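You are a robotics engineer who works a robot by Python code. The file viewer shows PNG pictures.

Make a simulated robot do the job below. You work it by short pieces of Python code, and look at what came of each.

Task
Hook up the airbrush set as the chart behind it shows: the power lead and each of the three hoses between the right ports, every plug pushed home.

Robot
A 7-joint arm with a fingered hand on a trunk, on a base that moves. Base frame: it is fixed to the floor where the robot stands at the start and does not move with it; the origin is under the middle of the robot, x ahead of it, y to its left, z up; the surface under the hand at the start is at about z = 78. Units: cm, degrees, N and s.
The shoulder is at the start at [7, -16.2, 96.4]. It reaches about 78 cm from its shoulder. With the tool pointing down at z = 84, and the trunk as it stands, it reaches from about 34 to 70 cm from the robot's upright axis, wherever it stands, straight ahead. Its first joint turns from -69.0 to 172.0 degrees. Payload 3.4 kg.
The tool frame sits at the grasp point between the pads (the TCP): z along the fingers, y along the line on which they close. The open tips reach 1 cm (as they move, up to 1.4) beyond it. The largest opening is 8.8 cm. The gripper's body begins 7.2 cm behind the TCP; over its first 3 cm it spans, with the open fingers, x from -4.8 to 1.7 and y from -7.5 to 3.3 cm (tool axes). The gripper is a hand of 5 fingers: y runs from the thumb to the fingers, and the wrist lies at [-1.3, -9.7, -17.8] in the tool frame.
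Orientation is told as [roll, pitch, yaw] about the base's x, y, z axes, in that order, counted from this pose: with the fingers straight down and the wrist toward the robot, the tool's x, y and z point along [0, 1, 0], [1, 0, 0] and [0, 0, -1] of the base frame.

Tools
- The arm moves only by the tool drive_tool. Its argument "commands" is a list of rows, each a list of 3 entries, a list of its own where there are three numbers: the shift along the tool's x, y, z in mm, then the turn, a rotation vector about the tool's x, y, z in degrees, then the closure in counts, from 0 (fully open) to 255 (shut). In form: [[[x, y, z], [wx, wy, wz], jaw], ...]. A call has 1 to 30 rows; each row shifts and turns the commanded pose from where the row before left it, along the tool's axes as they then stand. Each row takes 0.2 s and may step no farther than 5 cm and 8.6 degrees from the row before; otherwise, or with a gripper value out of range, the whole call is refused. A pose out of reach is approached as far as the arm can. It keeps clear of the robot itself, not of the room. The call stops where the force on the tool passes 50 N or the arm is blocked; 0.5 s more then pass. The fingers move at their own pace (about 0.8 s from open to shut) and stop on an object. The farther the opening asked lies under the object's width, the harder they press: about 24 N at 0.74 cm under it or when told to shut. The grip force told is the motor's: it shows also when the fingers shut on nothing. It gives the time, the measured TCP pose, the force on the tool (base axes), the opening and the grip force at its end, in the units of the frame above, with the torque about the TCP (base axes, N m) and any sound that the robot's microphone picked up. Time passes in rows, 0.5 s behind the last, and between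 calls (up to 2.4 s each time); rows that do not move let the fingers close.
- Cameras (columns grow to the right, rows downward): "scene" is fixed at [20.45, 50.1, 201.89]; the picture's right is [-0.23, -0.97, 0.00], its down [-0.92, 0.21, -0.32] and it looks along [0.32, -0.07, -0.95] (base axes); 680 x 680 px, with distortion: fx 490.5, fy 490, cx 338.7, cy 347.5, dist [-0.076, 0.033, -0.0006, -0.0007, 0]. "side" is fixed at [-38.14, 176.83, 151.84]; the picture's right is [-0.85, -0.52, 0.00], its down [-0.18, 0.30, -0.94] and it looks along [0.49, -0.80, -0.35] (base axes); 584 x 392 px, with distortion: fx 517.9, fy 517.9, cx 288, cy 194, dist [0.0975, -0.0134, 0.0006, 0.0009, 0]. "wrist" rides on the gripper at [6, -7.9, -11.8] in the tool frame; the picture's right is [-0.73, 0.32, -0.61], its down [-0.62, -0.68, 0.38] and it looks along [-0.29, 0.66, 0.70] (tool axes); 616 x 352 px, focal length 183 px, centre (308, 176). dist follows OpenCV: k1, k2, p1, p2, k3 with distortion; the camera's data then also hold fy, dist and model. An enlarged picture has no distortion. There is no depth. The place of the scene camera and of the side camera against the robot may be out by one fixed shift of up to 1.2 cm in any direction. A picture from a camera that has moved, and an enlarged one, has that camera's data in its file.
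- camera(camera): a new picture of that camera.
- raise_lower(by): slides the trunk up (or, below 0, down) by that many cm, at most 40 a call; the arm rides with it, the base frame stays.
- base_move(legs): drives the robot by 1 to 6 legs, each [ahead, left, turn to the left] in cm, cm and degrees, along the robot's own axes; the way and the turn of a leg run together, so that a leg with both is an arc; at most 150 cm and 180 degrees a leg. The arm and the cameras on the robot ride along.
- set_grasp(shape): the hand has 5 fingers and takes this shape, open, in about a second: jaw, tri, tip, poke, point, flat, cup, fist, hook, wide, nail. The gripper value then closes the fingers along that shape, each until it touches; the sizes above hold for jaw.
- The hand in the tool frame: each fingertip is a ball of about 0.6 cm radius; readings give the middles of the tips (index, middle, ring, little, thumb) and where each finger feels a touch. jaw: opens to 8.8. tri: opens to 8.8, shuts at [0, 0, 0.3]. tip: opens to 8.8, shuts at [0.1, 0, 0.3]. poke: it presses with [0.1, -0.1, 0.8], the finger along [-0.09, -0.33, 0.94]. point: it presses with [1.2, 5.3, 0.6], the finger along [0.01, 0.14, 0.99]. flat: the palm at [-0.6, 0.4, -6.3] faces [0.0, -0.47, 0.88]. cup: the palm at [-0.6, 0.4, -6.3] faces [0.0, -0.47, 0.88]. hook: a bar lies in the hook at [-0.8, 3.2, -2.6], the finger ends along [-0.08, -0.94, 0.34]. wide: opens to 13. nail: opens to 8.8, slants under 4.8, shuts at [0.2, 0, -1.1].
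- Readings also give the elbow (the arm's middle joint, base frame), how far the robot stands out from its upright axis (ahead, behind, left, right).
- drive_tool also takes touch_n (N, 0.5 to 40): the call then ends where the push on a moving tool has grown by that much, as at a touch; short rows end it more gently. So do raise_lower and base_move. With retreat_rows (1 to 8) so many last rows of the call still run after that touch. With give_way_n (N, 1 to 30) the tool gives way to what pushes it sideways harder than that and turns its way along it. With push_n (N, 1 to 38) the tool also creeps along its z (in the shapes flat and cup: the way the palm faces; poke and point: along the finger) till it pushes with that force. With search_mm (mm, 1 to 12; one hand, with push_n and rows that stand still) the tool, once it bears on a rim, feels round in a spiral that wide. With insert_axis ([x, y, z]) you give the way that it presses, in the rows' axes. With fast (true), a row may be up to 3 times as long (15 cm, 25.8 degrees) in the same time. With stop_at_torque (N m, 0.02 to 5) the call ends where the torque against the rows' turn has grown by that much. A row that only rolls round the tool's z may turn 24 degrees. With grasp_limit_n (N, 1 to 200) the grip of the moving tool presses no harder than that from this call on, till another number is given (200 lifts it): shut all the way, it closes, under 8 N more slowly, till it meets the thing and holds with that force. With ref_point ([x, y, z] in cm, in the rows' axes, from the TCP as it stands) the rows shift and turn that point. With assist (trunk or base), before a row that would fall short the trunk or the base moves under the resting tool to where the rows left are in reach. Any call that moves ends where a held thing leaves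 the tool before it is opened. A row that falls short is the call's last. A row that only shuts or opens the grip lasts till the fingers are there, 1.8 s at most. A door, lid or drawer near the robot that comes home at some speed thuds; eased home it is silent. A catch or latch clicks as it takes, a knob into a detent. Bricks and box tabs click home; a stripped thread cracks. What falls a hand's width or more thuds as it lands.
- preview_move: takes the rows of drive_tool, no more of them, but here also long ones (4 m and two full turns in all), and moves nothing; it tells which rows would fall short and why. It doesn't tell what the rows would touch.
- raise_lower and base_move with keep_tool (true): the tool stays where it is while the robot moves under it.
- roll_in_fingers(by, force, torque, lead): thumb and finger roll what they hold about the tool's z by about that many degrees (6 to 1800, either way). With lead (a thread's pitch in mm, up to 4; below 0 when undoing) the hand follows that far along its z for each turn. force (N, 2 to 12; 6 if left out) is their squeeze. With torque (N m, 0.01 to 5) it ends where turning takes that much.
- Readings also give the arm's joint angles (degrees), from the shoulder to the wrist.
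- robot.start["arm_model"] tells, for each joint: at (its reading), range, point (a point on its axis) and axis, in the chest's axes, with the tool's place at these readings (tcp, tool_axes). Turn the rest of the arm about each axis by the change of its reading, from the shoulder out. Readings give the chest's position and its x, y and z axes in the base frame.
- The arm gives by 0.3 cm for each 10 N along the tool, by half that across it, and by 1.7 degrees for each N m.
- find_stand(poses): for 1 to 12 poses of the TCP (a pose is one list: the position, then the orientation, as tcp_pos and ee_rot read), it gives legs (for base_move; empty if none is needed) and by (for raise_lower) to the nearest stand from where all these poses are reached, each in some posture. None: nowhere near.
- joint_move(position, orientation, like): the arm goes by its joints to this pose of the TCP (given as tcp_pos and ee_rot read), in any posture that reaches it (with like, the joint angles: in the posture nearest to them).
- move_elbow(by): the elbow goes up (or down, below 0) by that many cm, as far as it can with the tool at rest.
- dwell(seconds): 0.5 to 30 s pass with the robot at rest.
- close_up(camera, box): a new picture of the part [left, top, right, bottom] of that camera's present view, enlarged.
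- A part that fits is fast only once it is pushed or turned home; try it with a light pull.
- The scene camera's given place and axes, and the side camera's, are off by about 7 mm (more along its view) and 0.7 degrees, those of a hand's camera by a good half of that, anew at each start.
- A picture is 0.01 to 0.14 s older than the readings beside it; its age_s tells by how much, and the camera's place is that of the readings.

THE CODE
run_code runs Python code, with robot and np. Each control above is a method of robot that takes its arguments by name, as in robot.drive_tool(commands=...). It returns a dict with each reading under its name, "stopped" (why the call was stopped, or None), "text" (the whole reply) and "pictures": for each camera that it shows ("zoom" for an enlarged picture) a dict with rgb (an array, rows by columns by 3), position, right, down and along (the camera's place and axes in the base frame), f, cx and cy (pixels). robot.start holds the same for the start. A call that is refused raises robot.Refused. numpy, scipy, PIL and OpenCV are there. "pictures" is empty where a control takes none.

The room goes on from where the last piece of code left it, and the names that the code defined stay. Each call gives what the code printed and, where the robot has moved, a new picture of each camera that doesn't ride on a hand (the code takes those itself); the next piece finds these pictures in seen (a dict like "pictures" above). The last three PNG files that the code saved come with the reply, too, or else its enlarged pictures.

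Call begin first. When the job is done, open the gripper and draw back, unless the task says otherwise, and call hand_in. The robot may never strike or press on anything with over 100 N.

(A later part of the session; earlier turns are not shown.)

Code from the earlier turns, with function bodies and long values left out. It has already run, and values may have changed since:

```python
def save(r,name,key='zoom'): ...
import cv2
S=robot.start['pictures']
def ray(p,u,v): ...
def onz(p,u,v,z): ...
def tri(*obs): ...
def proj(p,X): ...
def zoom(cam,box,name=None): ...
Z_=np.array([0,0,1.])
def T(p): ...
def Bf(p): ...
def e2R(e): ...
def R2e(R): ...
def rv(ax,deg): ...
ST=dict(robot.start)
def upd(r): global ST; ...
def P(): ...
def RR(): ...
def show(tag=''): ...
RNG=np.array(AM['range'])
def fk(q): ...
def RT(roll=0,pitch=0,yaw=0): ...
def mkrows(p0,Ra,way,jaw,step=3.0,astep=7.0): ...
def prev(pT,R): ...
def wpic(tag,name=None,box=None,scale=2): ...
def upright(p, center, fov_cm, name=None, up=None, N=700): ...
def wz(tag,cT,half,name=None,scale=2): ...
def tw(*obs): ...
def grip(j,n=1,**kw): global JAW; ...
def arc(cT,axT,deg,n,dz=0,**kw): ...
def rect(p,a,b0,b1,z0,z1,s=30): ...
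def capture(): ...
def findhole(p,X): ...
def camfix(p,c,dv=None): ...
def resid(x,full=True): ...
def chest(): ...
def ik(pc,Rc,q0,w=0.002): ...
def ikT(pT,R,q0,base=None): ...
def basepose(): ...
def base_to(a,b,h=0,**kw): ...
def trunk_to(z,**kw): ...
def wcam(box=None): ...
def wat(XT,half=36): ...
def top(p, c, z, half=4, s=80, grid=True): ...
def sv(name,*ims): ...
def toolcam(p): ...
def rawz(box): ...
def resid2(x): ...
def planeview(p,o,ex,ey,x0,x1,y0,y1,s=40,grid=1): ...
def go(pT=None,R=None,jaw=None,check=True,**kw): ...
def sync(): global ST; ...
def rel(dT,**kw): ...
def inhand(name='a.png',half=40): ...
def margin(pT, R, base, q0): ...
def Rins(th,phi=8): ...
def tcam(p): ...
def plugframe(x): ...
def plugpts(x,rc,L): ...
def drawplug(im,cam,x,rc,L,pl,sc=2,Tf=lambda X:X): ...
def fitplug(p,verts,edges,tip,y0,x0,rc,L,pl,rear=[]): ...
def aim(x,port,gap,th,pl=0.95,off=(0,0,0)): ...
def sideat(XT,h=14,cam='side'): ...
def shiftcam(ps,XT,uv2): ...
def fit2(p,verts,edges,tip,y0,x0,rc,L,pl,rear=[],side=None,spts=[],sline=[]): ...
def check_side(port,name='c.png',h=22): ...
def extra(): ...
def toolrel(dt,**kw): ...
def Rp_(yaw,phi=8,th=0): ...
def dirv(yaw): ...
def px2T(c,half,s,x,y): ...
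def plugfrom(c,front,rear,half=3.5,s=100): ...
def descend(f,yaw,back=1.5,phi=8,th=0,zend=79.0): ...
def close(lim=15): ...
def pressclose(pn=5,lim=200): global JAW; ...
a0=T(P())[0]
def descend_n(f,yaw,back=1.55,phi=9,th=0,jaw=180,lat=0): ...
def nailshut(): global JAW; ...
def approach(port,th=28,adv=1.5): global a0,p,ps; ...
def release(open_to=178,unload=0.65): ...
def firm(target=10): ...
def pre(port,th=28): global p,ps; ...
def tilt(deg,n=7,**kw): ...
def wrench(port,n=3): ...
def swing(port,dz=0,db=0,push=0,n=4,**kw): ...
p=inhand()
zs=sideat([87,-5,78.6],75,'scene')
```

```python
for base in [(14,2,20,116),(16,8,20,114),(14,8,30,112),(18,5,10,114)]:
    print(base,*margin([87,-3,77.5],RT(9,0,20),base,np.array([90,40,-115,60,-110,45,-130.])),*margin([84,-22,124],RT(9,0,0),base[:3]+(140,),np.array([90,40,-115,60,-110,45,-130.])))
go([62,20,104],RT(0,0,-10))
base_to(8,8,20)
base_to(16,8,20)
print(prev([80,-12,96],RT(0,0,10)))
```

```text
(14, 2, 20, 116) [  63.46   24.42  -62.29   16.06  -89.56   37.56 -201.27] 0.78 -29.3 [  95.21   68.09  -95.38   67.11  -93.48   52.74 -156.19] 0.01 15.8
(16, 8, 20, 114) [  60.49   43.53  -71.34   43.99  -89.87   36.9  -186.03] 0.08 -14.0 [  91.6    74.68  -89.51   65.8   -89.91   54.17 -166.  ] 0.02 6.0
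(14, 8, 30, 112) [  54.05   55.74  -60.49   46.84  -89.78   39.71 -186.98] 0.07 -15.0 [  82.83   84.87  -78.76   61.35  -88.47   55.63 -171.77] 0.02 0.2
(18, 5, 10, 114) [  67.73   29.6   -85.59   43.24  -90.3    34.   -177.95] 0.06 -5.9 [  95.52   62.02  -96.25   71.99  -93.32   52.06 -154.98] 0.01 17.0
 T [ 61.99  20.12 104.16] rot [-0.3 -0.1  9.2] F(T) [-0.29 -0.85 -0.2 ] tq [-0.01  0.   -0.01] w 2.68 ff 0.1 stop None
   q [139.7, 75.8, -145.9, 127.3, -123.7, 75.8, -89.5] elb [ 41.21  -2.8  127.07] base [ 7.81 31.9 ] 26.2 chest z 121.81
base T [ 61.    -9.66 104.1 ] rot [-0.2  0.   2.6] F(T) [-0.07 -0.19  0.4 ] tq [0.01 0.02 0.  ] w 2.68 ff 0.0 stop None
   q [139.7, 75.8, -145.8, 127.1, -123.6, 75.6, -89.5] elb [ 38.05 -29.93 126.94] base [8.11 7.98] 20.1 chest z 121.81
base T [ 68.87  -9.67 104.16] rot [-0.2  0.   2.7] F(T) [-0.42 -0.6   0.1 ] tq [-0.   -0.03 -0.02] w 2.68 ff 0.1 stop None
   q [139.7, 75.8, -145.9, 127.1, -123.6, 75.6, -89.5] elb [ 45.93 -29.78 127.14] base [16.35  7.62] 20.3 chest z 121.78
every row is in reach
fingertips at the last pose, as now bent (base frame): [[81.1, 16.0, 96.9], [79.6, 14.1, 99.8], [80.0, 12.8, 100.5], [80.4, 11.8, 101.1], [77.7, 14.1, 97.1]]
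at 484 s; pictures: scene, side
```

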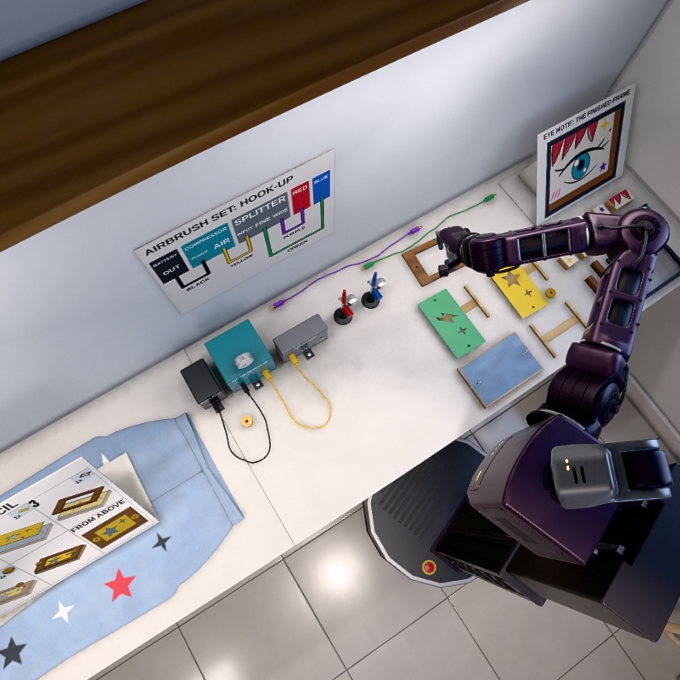

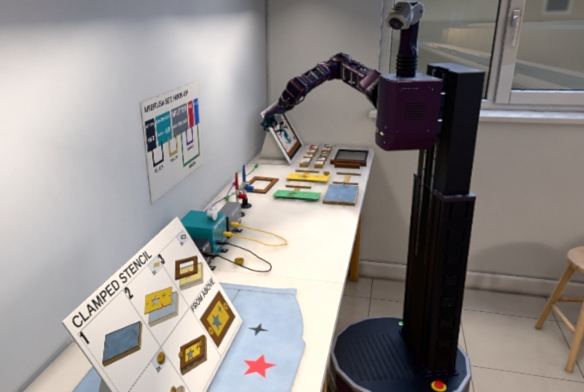

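```python
print('stool',T(onz(S['scene'],617,611,0)),T(onz(S['scene'],662,553,0)), tri((S['scene'],617,611),(S['side'],538,327)))
for base in [(22,0,10,112),(22,-10,10,112),(22,-10,25,112),(24,-5,20,110),(22,-18,25,112),(26,0,10,110),(26,5,0,110)]:
    q,e,m=margin([87,-3,77.5],RT(9,0,18),base,np.array([90,40,-115,60,-110,45,-130.]))
    c_=Bf([base[0],base[1],base[3]]);print(base,q,e,m,'elbow',T(c_+rv(Z_,19+base[2])@fk(q)[2][3]))
```

```text
stool [-51.59 -29.31   0.  ] [-45.87 -58.34   0.  ] (array([-29.95, -31.  ,  27.8 ]), [1.07, 1.07])
(22, 0, 10, 112) [  77.46   33.86 -104.58   67.3  -110.2    30.58 -136.81] 0.0 35.2 elbow [ 60.18 -24.71 105.47]
(22, -10, 10, 112) [  76.72   19.14 -103.32   58.51 -114.92   34.73 -128.64] 0.0 42.1 elbow [ 61.6  -26.93 104.52]
(22, -10, 25, 112) [  74.15   43.28  -99.1    75.39 -126.34   37.62 -116.74] 0.0 37.7 elbow [ 64.32 -29.08 104.98]
(24, -5, 20, 110) [  75.67   46.79  -98.24   83.85 -126.22   39.83 -118.96] 0.0 37.8 elbow [ 64.06 -29.4  103.94]
(22, -18, 25, 112) [  76.22   29.8  -101.97   64.99 -124.66   38.99 -113.27] 0.0 39.3 elbow [ 65.21 -29.83 104.79]
(26, 0, 10, 110) [  77.26   41.13 -100.58   84.07 -123.41   37.96 -124.08] 0.0 40.6 elbow [ 62.77 -28.3  104.03]
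(26, 5, 0, 110) [  80.54   31.96 -105.72   75.8  -111.09   32.44 -137.21] 0.0 34.8 elbow [ 60.08 -25.07 104.77]
at 484 s; pictures: none, as the robot has not moved
```

```python
x_,res=tri((S['scene'],538,136),(S['side'],262,113));print('eye sign top-left',T(x_),res)
go([76,-11,100],RT(0,0,0))
base_to(22,-6,15,keep_tool=True)
trunk_to(114,keep_tool=True)
go([85,-9,90],RT(9,0,15),jaw=180)
c=[87,-3];p=wcam();sv('a.png',cv2.resize(p['rgb'],None,fx=2,fy=2,interpolation=cv2.INTER_CUBIC))
p=wat(c+[78.6],50);sv('b.png',top(p,c,78.68,half=6.9,s=55));G1=p
```

```text
eye sign top-left [ 85.07 -50.81 103.44] [0.49, 0.49]
 T [ 76.03 -11.    99.88] rot [ 0.  -0.1 19.1] F(T) [ 0.39  0.82 -0.2 ] tq [-0.01 -0.01  0.01] w 2.68 ff 0.2 stop None
   q [114.6, 76.1, -128.0, 106.8, -122.8, 53.7, -116.0] elb [ 47.43 -28.89 124.6 ] base [16.36  7.62] 20.3 chest z 122.22
base T [ 76.05 -10.98  99.88] rot [ 0.1  0.  18.8] F(T) [ 0.44 -0.57 -0.3 ] tq [ 0.03 -0.02  0.02] w 2.68 ff 0.0 stop None
   q [108.6, 49.9, -123.1, 117.7, -128.0, 66.1, -84.9] elb [ 59.04 -35.37 127.69] base [21.56 -5.57] 14.9 chest z 121.96
trunk T [ 76.12 -10.94  99.99] rot [ 0.2  0.  18.8] F(T) [-0.98  0.23 -0.1 ] tq [-0.03 -0.01  0.02] w 2.68 ff 0.1 stop None
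   q [118.7, 51.1, -119.2, 118.0, -115.2, 70.8, -93.2] elb [ 56.95 -36.07 123.25] base [21.56 -5.57] 14.9 chest z 114.26
 T [84.95 -9.09 89.86] rot [ 8.9  0.2 34.1] F(T) [ 0.63 -0.64  0.2 ] tq [-0.   -0.01  0.01] w 2.68 ff 0.0 stop None
   q [99.7, 46.7, -119.0, 89.8, -111.2, 37.4, -119.4] elb [ 60.47 -33.5  116.44] base [21.56 -5.57] 14.9 chest z 114.25
at 494 s; pictures: scene, side, a.png, b.png
```

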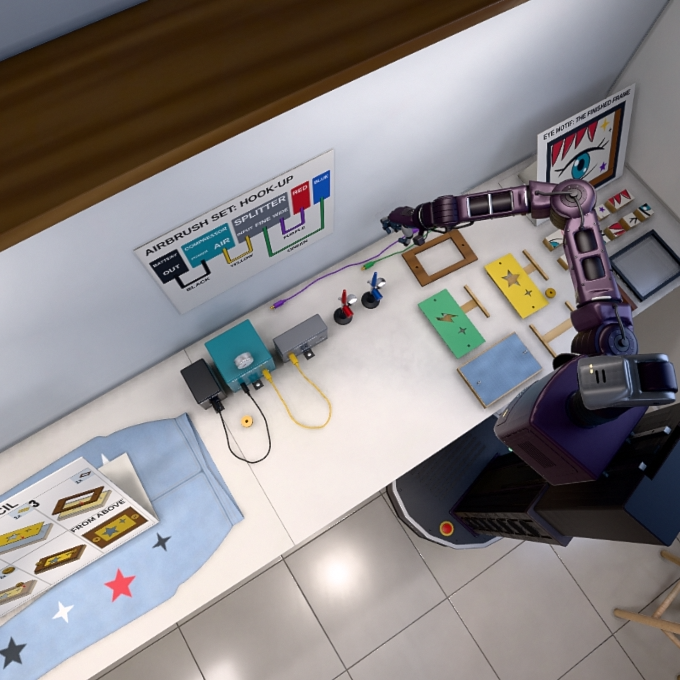

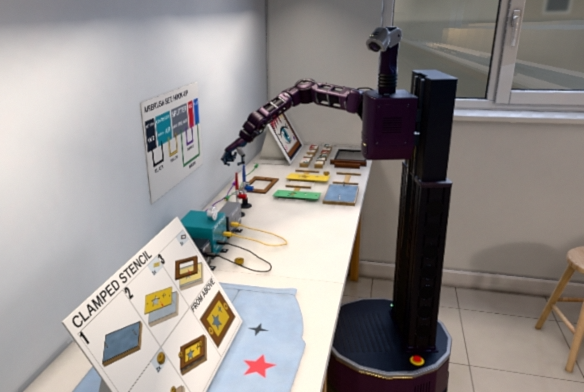

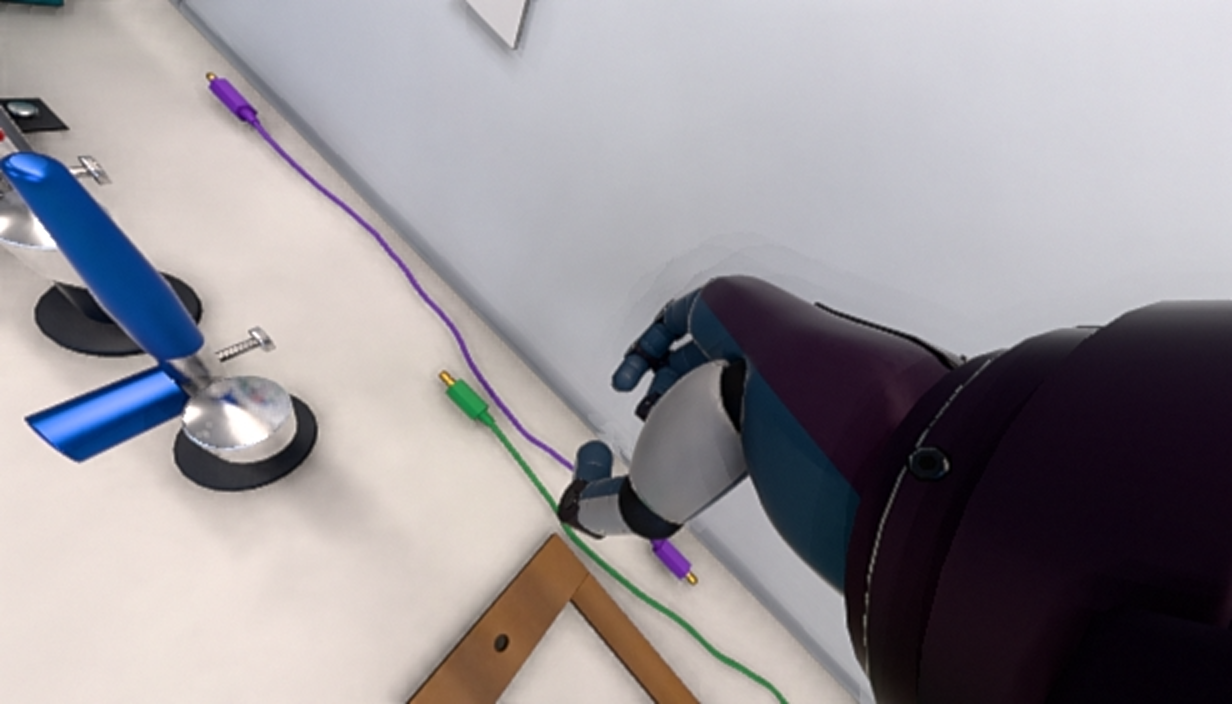

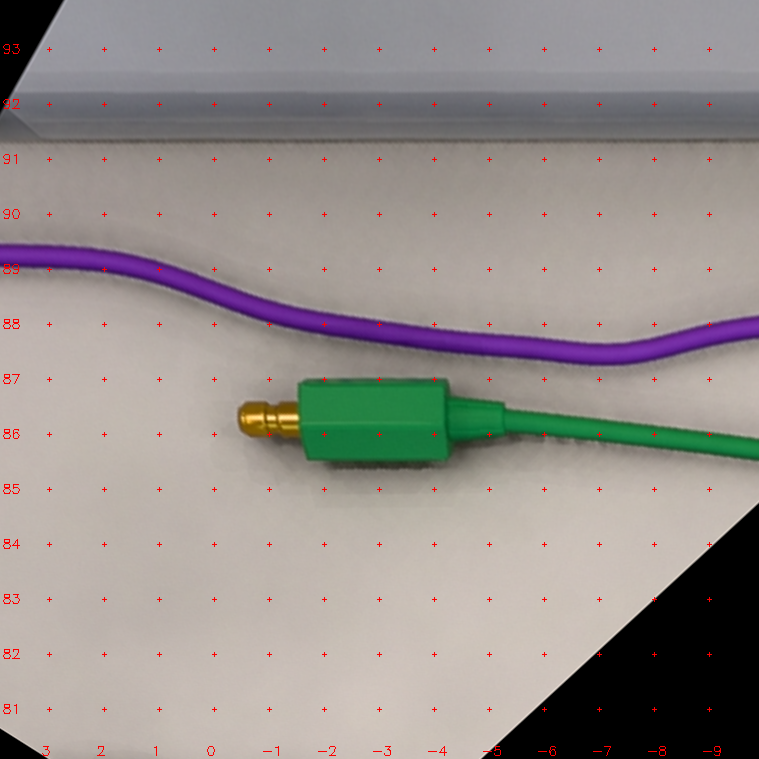

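```python
p1=zoom('scene',[0,0,680,680],'a.png')
p2=zoom('scene',[270,180,560,400],'b.png')
p3=wcam(); sv('c.png',p3['rgb'])
show()
```

```text
T [84.95 -9.09 89.86] rot [ 8.9  0.2 34.1] F(T) [ 0.63 -0.64  0.2 ] tq [-0.   -0.01  0.01] w 2.68 ff 0.0 stop None
   q [99.7, 46.7, -119.0, 89.8, -111.2, 37.4, -119.4] elb [ 60.47 -33.5  116.44] base [21.56 -5.57] 14.9 chest z 114.25
at 494 s; pictures: a.png, b.png, c.png
```

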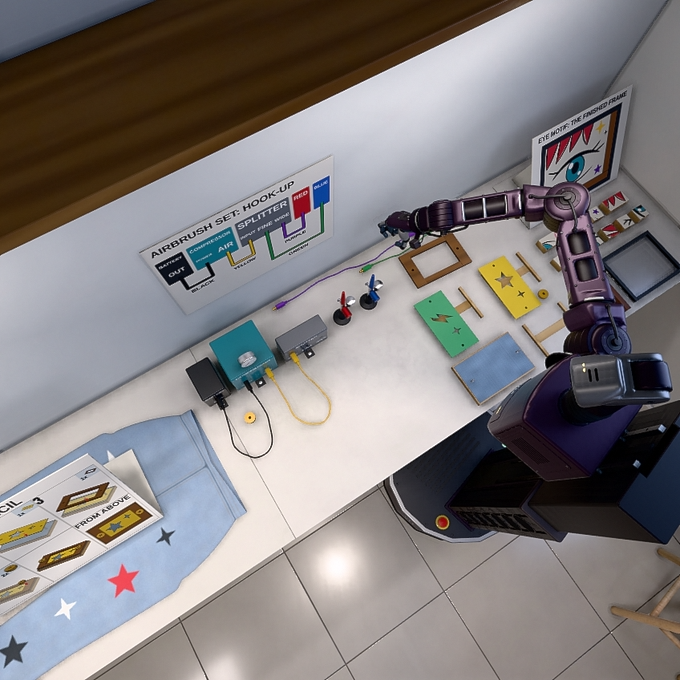

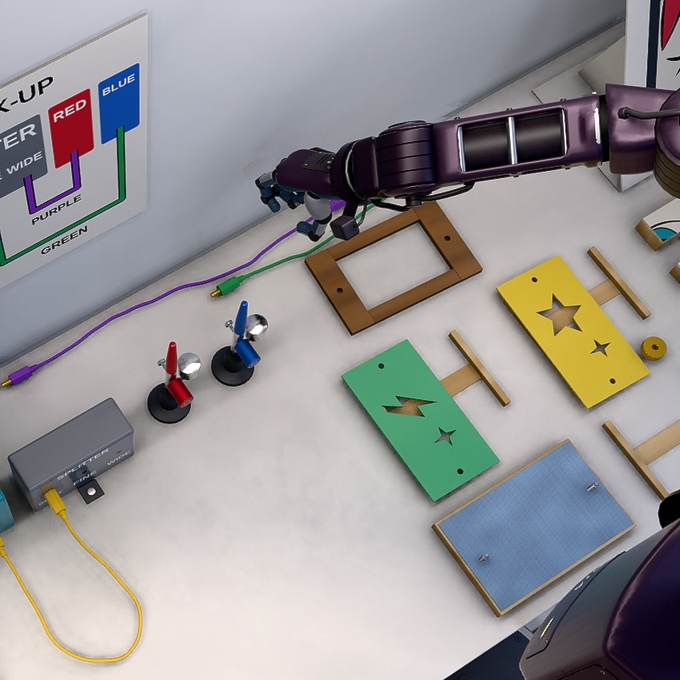

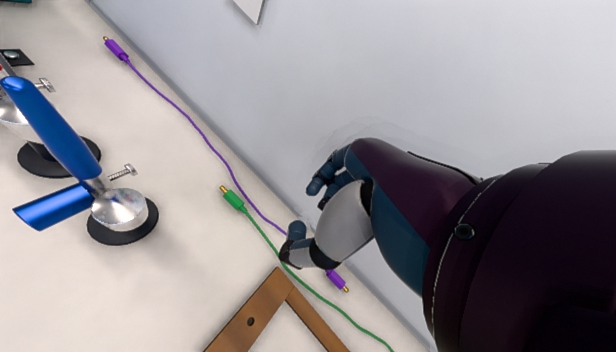

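```python
print(ST['text'])
p=wcam()
sv('a.png',top(p,[84,-4],78.4,half=20,s=20))
p=wat([86.3,-3,78.6],50)
sv('b.png',top(p,[86.3,-3],78.5,half=6,s=60))
```

```text
clock: 493.8
tcp_pos: [83.28, 19.06, 89.86]
ee_rot: [8.9, 0.2, 34.1]
contact_force: [0.8, -0.4, 0.2]
wrist_torque: [0.0, -0.01, 0.01]
grip_width: 2.68
finger_force: 0.0
shape: nail
fingertips: [[0.24, 1.86, -1.02], [-0.65, -0.36, -3.91], [-2.15, -0.56, -4.57], [-3.07, -0.73, -5.16], [0.22, -2.0, -1.22]]
joint angles: [99.7, 46.7, -119.0, 89.8, -111.2, 37.4, -119.4]
elbow: [68.08, -11.99, 116.44]
joints allow a turn about the tool's z of: [100.0, -10.0]
trunk travel left (down, up): [-62.6, 31.4]
robot x, y, heading: [22.2, 1.75, 33.9]
stands out: [65.4, 26.1, 26.1, 44.6]
chest position: [22.67, 1.85, 114.25]
chest axes: [[0.8307, 0.5567, -0.0011], [-0.5567, 0.8307, 0.0018], [0.0019, -0.0009, 1.0]]
at 494 s; pictures: a.png, b.png
```

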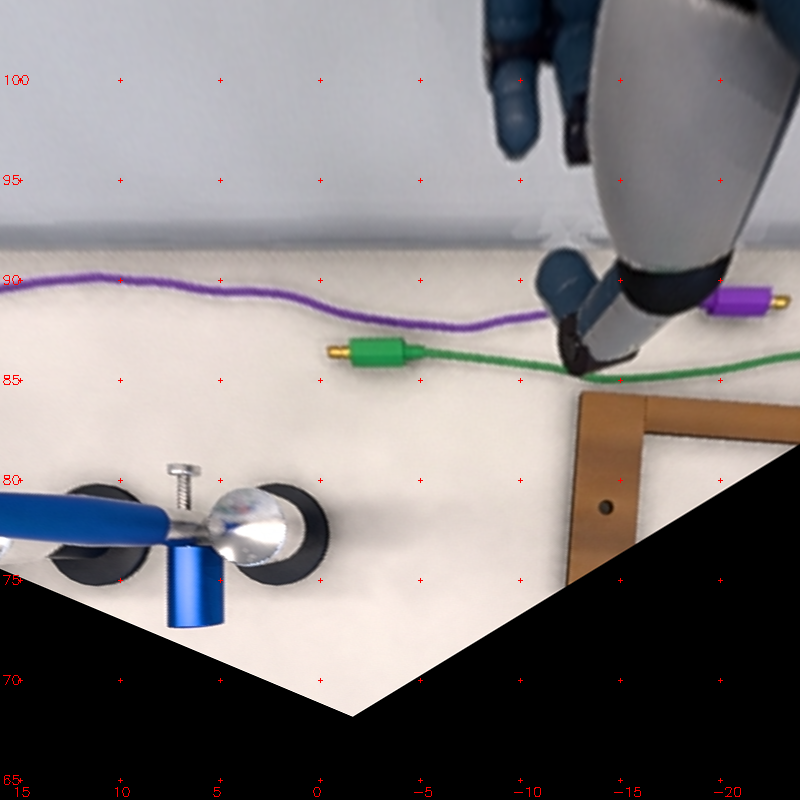

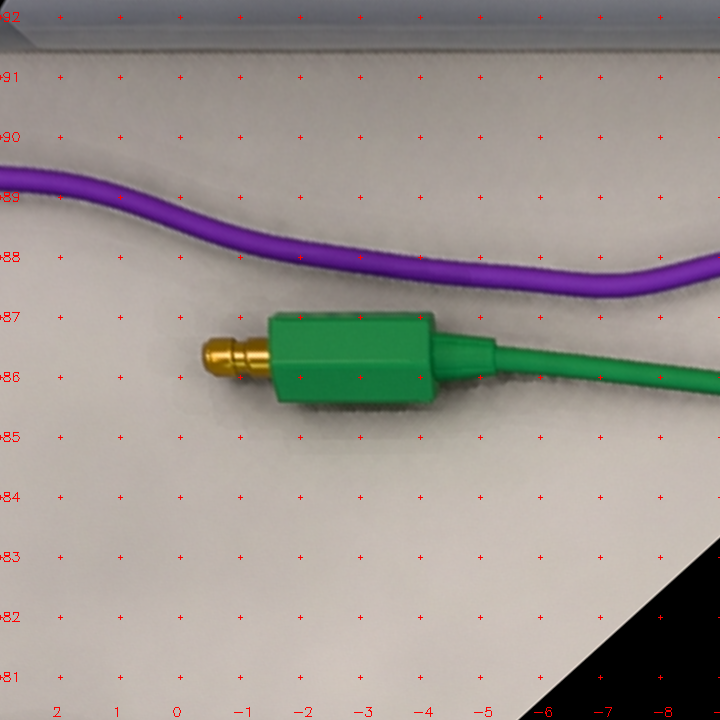

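```python
q0=np.array(ST['joint angles']);bp=basepose();print(RNG)
for yaw in (10,15,20,25):
    R=Rp_(yaw,9,0);o=T(R@np.array([0.2,0,-1.05]));pT=np.array([86.0,-3.2,78.65])-o
    print(yaw,'cam',pT+T(R@np.array([6,-7.9,-11.8])),'wrist',pT+T(R@np.array([-1.3,-9.7,-17.8])),margin(pT,R,(bp[0],bp[1],bp[2],114.25),q0), prev(pT,R)[:80])
ps=zoom('scene',[400,170,560,330],'a.png')
ps=sideat([82,-3,86],40);sv('b.png',cv2.resize(ps['rgb'],None,fx=1.5,fy=1.5))
```

```text
[[ -66.  170.]
 [ -23.  147.]
 [-147.  147.]
 [   2.  144.]
 [-164.  164.]
 [ -81.   81.]
 [-172.  172.]]
10 cam [77.52 -0.59 90.17] wrist [77.16 -8.92 94.96] (array([  73.09,   33.27, -101.28,   70.56, -130.48,   37.92, -110.35]), 0.0, 33.5) every row is in reach
fingertips at the last pose, as now bent (base frame): [[8
15 cam [77.32 -1.34 90.17] wrist [77.69 -9.67 94.96] (array([  73.18,   33.64, -101.38,   69.22, -125.32,   34.45, -119.23]), 0.0, 38.7) every row is in reach
fingertips at the last pose, as now bent (base frame): [[8
20 cam [77.19 -2.1  90.17] wrist [ 78.29 -10.37  94.96] (array([  74.24,   33.62, -103.4 ,   67.5 , -118.01,   30.57, -128.8 ]), 0.0, 43.2) every row is in reach
fingertips at the last pose, as now bent (base frame): [[8
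25 cam [77.13 -2.87 90.17] wrist [ 78.94 -11.02  94.96] (array([  75.7 ,   33.23, -106.37,   65.4 , -108.1 ,   26.83, -140.27]), 0.01, 31.7) every row is in reach
fingertips at the last pose, as now bent (base frame): [[8
at 494 s; pictures: scene, side, a.png, b.png
```

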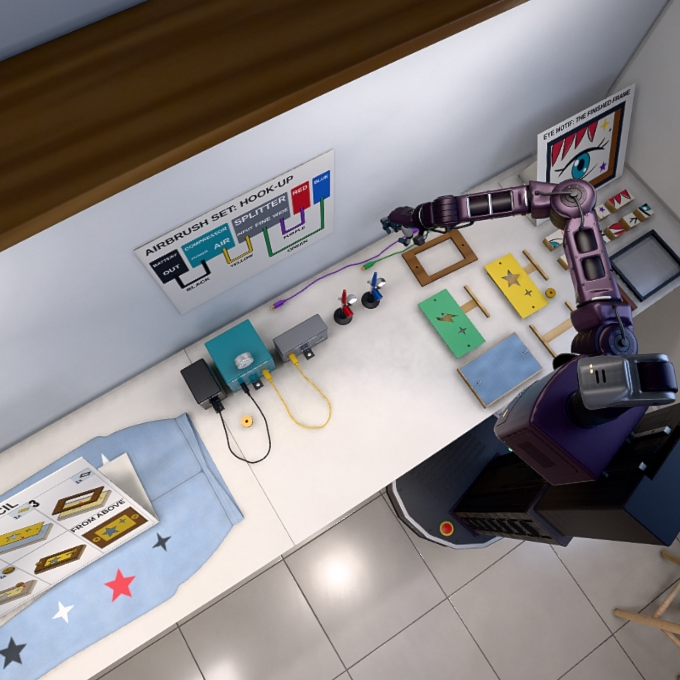

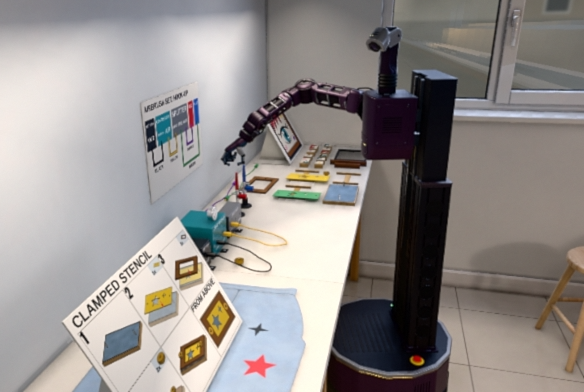

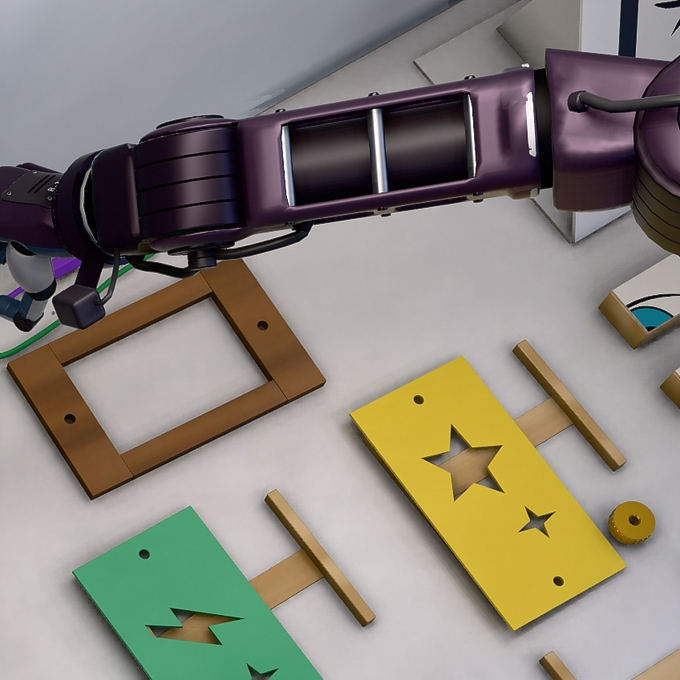

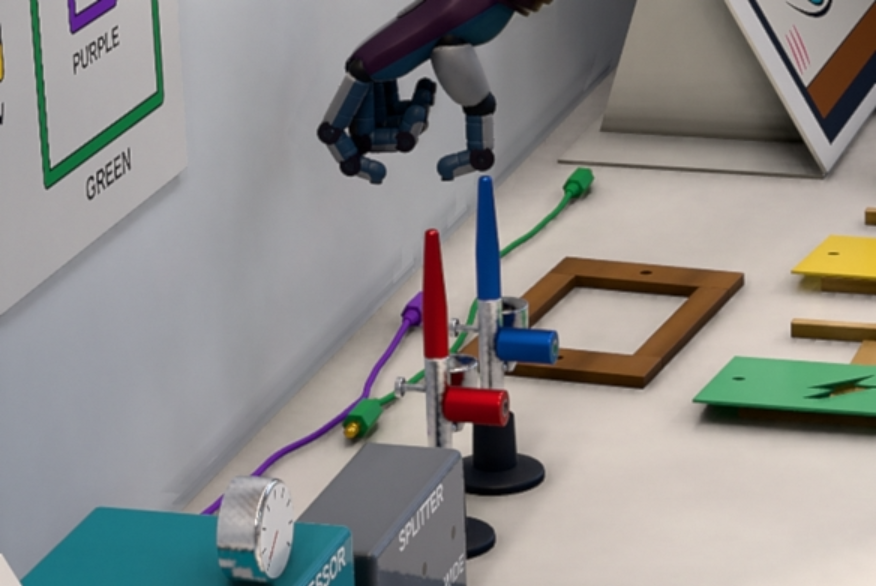

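```python
R=Rp_(20,9,0);o=T(R@np.array([0.2,0,-1.05]));g=np.array([85.83,-3.3,0])
sync();go(g-o+[0,-2.5,86],R,jaw=190,step=1.5,astep=3,touch_n=4)
sync();go(g-o+[0,0,82],R,step=1,touch_n=3);sync();extra()
p=wcam();sv('a.png',cv2.resize(p['rgb'],None,fx=1.5,fy=1.5))
p=wat(g+[0,0,78.6],40);sv('b.png',top(p,g,78.68,half=3.5,s=100))
ps=sideat([82,-3,86],40);sv('c.png',cv2.resize(ps['rgb'],None,fx=1.5,fy=1.5))
ft=np.array(ST['fingertips']);print([T(P()+RR()@f) for f in ft])
```

```text
T [85.85 -5.61 85.17] rot [ 9.2  0.  38.9] F(T) [0.26 1.07 0.2 ] tq [ 0.01 -0.03 -0.01] w 2.26 ff 0.0 stop None
   q [92.3, 39.5, -118.5, 80.7, -110.5, 30.8, -123.4] elb [ 61.72 -29.72 113.59] base [21.56 -5.57] 14.9 chest z 114.25
 T [85.75 -3.35 81.07] rot [ 8.7 -0.2 38.8] F(T) [ 0.44  0.06 -0.6 ] tq [-0.01 -0.01  0.01] w 2.26 ff 0.0 stop None
   q [87.0, 34.3, -119.1, 75.8, -117.4, 27.9, -116.4] elb [ 62.68 -27.22 111.48] base [21.56 -5.57] 14.9 chest z 114.25
   fingertips: [[0.2, 1.76, -1.15], [-0.65, -0.33, -3.98], [-2.13, -0.6, -4.67], [-3.07, -0.73, -5.16], [0.23, -1.74, -1.14]]
[array([87.46, -2.76, 82.16]), array([85.92, -4.67, 84.82]), array([86.19, -6.24, 85.27]), array([86.41, -7.23, 85.61]), array([84.16, -3.92, 82.14])]
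at 499 s; pictures: scene, side, a.png, b.png, c.png
```

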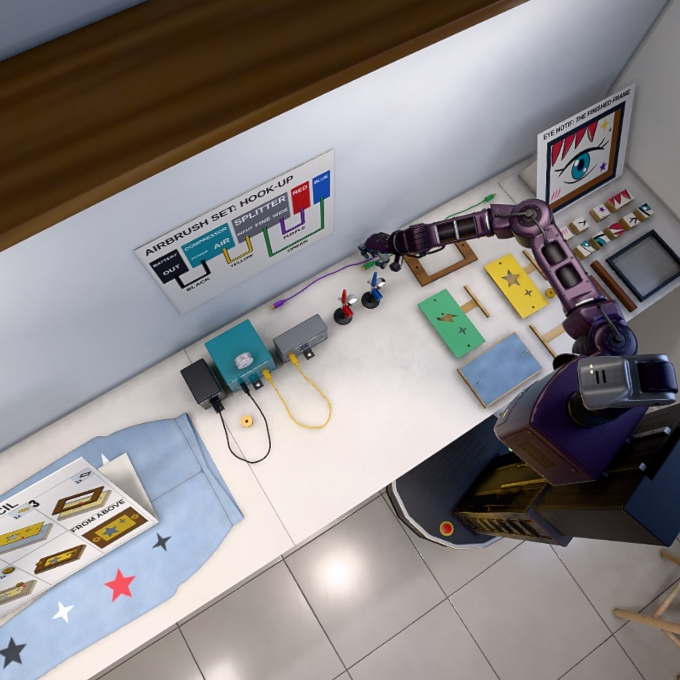

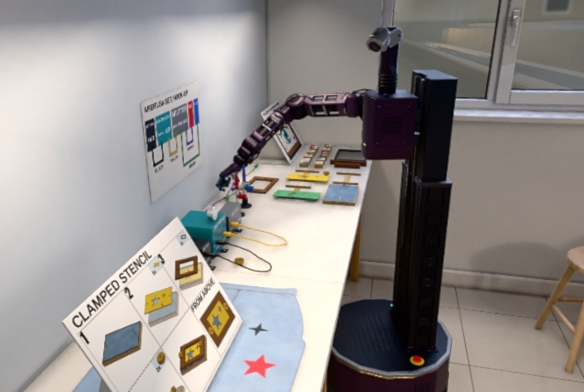

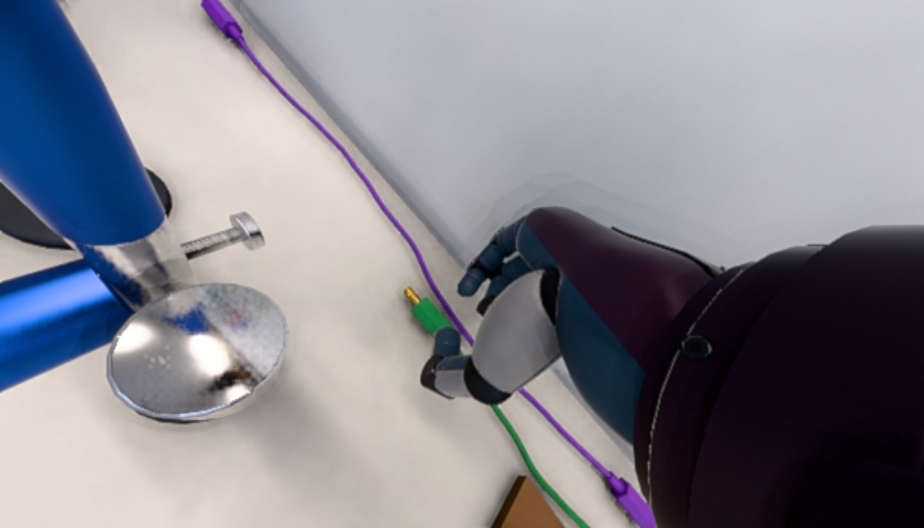

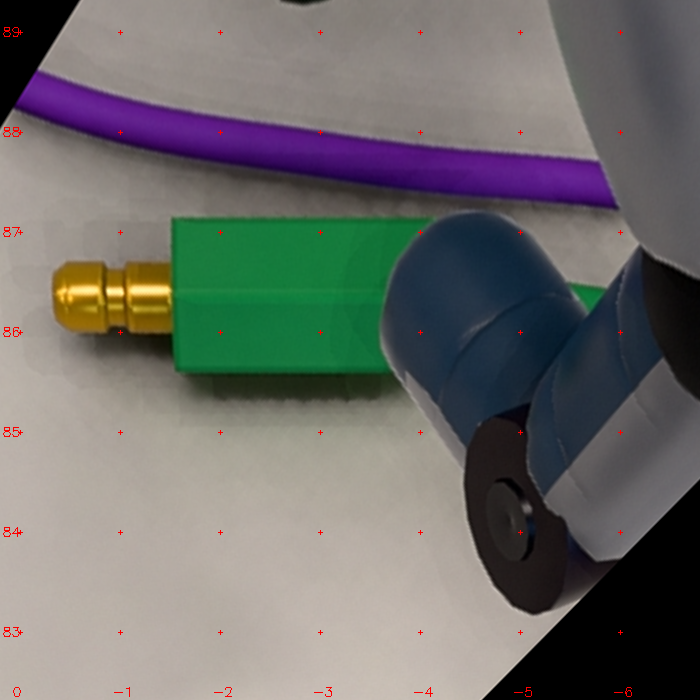

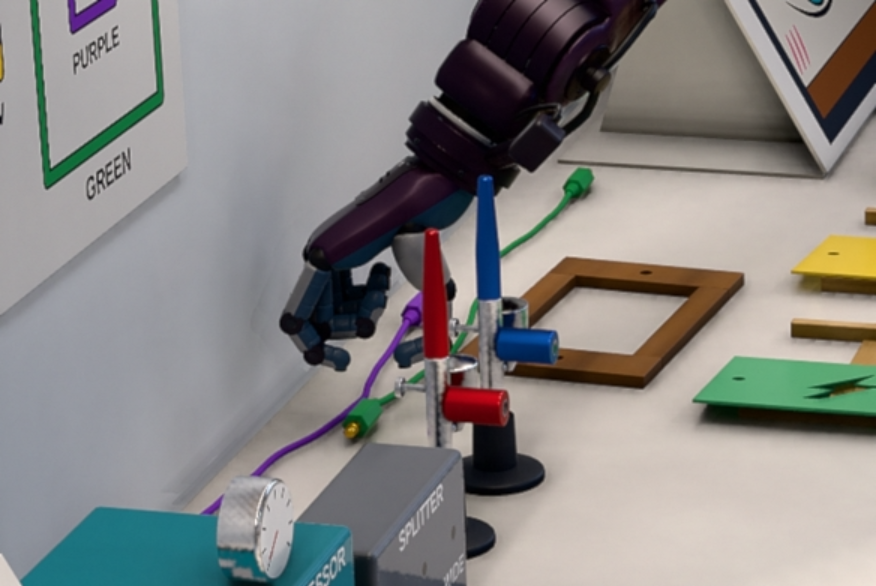

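```python
g=np.array([85.93,-3.25,0])
sync();go(g-o+[0,0,80.2],R,step=0.5,touch_n=3)
sync();go(g-o+[0,0,79.3],R,step=0.25,touch_n=3)
sync();go(g-o+[0,0,78.85],R,step=0.1,touch_n=3,check=False);sync();extra()
p=wcam();sv('a.png',cv2.resize(p['rgb'],None,fx=1.5,fy=1.5))
p=wat(g+[0,0,78.6],40);sv('b.png',top(p,g,78.68,half=3.5,s=100))
ps=sideat([84,-3,83],30);sv('c.png',cv2.resize(ps['rgb'],None,fx=1.5,fy=1.5))
ft=np.array(ST['fingertips']);print([T(P()+RR()@f) for f in ft])
```

```text
T [86.01 -3.25 79.25] rot [ 8.9 -0.1 39. ] F(T) [ 0.95 -0.01  0.6 ] tq [ 0.03  0.02 -0.01] w 2.26 ff 0.1 stop None
   q [84.5, 32.8, -119.1, 72.4, -117.3, 26.0, -117.2] elb [ 62.54 -26.52 110.27] base [21.56 -5.57] 14.9 chest z 114.25
 T [86.   -3.21 78.23] rot [ 9.   0.  39.4] F(T) [0.13 0.38 0.8 ] tq [-0.04  0.04  0.02] w 2.26 ff 0.0 stop None
   q [83.3, 32.2, -119.3, 70.8, -116.9, 24.6, -118.2] elb [ 62.71 -26.32 109.65] base [21.56 -5.57] 14.9 chest z 114.25
 T [85.66 -3.21 77.9 ] rot [ 9.   0.  38.9] F(T) [0.51 0.25 0.5 ] tq [-0.   -0.03 -0.01] w 2.26 ff 0.0 stop None
   q [82.6, 32.4, -118.8, 71.5, -119.2, 25.2, -115.9] elb [ 62.62 -26.6  109.55] base [21.56 -5.57] 14.9 chest z 114.25
   fingertips: [[0.2, 1.76, -1.15], [-0.65, -0.33, -3.98], [-2.13, -0.6, -4.67], [-3.07, -0.73, -5.16], [0.23, -1.74, -1.14]]
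[array([87.32, -2.66, 79.05]), array([85.8 , -4.57, 81.71]), array([86.08, -6.14, 82.16]), array([86.3 , -7.13, 82.5 ]), array([84.02, -3.82, 79.05])]
at 503 s; pictures: scene, side, a.png, b.png, c.png
```

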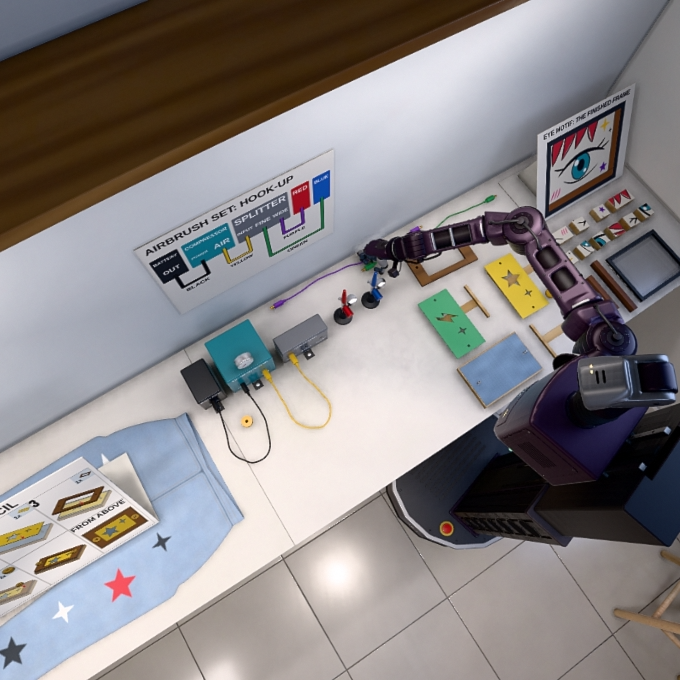

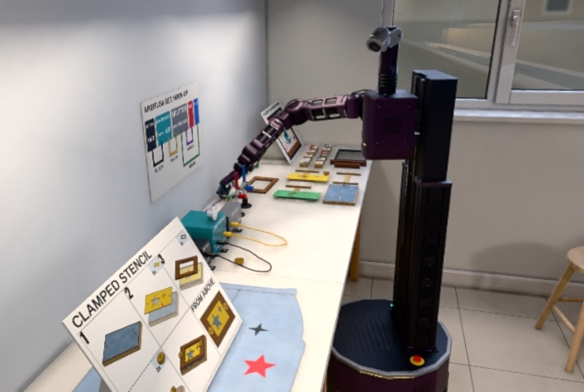

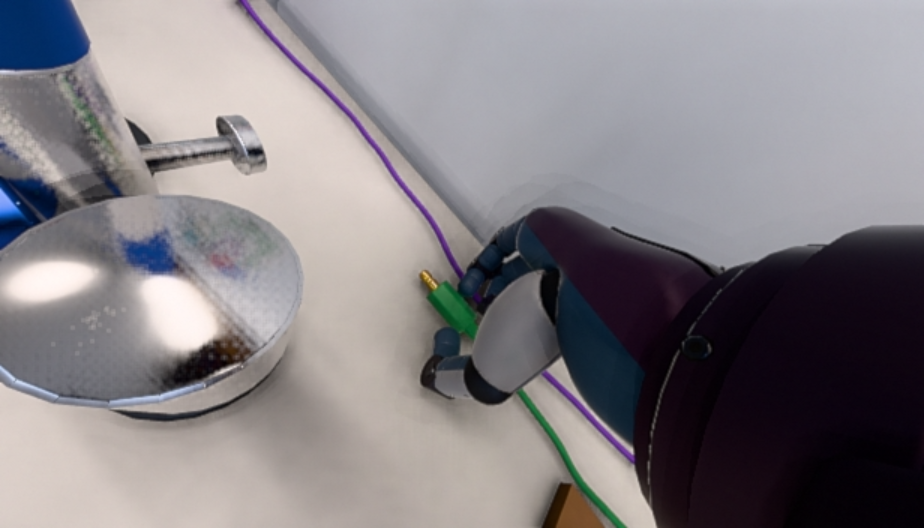

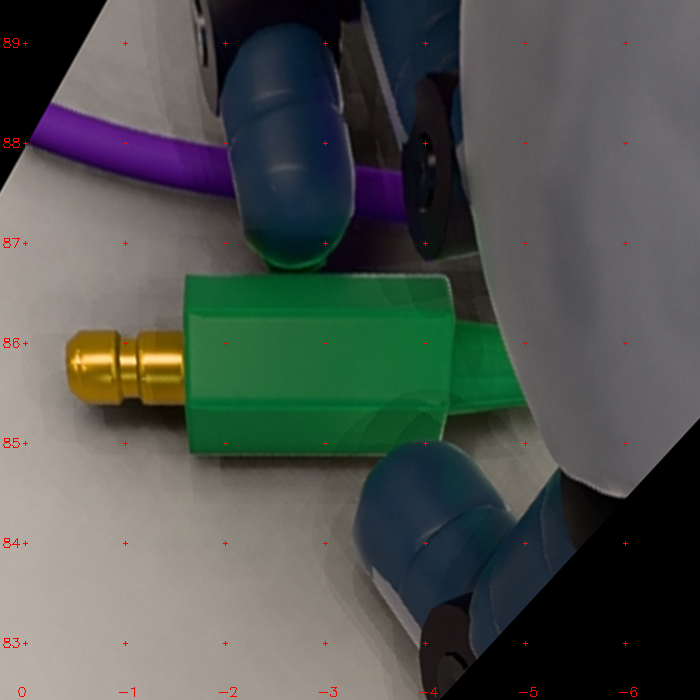

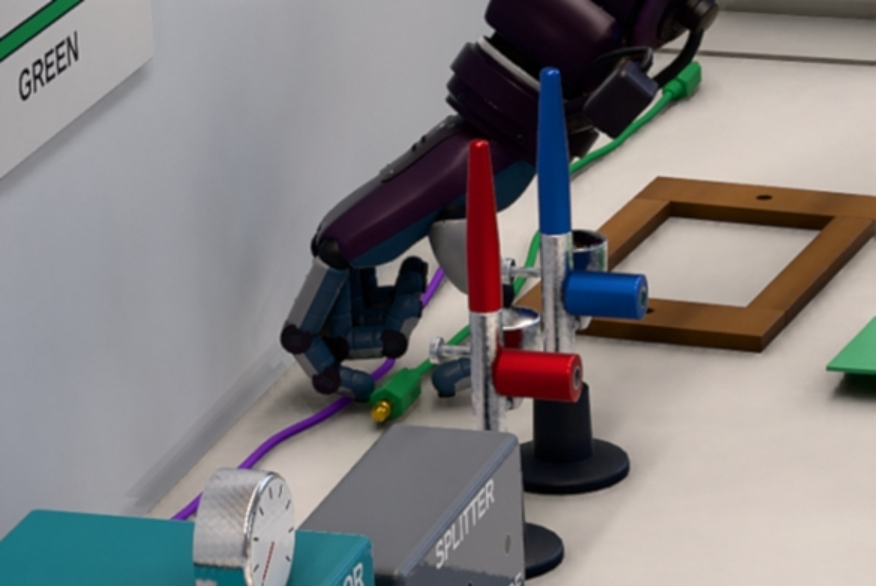

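```python
nailshut();sync()
p=wcam();sv('a.png',cv2.resize(p['rgb'],None,fx=1.5,fy=1.5))
p=inhand('b.png')
ps=sideat([84,-3,83],30);sv('c.png',cv2.resize(ps['rgb'],None,fx=1.5,fy=1.5))
```

```text
T [85.64 -3.1  77.53] rot [ 9.  -0.1 38.9] F(T) [-1.68 -0.58  3.8 ] tq [ 0.03 -0.04  0.03] w 2.22 ff 0.1 stop None
   q [82.0, 32.0, -118.6, 70.9, -119.8, 24.8, -115.6] elb [ 62.63 -25.93 108.91] base [21.56 -5.57] 14.9 chest z 114.25
   mean force: [-0.29, -0.23, 2.23]
   fingertips: [[0.21, 1.69, -0.95], [-0.65, -0.33, -3.98], [-2.13, -0.6, -4.67], [-3.07, -0.73, -5.16], [0.23, -1.74, -1.14]]
   touch: [[-0.17, 1.36, -0.51], -, -, -, [-0.18, -1.33, -0.47]]
 T [85.68 -3.16 77.45] rot [ 9.  -0.1 38.7] F(T) [ 0.4  -0.67  2.5 ] tq [ 0.04 -0.07 -0.02] w 1.03 ff 5.2 stop None
   q [82.0, 32.1, -118.6, 70.8, -119.6, 24.8, -115.7] elb [ 62.57 -26.01 109.2 ] base [21.56 -5.57] 14.9 chest z 114.25
   mean force: [0.89, 0.6, 2.77]
   fingertips: [[0.27, 1.01, -1.08], [-0.64, -0.22, -4.66], [-2.14, -0.46, -5.25], [-3.04, -0.59, -5.7], [0.16, -1.29, -1.31]]
   touch: [[0.39, 0.65, -1.27], -, -, -, [0.14, -0.82, -0.95]]
 T [85.58 -3.15 79.05] rot [ 9.  -0.1 38.9] F(T) [ 0.82 -0.7   0.3 ] tq [-0.03 -0.01  0.  ] w 0.89 ff 2.7 stop None
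   q [84.1, 33.1, -118.5, 73.4, -118.8, 26.5, -116.0] elb [ 62.81 -26.68 110.07] base [21.56 -5.57] 14.9 chest z 114.25
   mean force: [0.02, -0.2, -0.02]
   fingertips: [[0.33, 0.91, -0.92], [-0.68, -0.33, -4.68], [-2.15, -0.49, -5.17], [-3.12, -0.61, -5.57], [0.2, -1.31, -1.12]]
   touch: [[0.36, 0.59, -1.06], -, -, -, [0.09, -0.81, -1.0]]
at 508 s; pictures: scene, side, a.png, b.png, c.png
```

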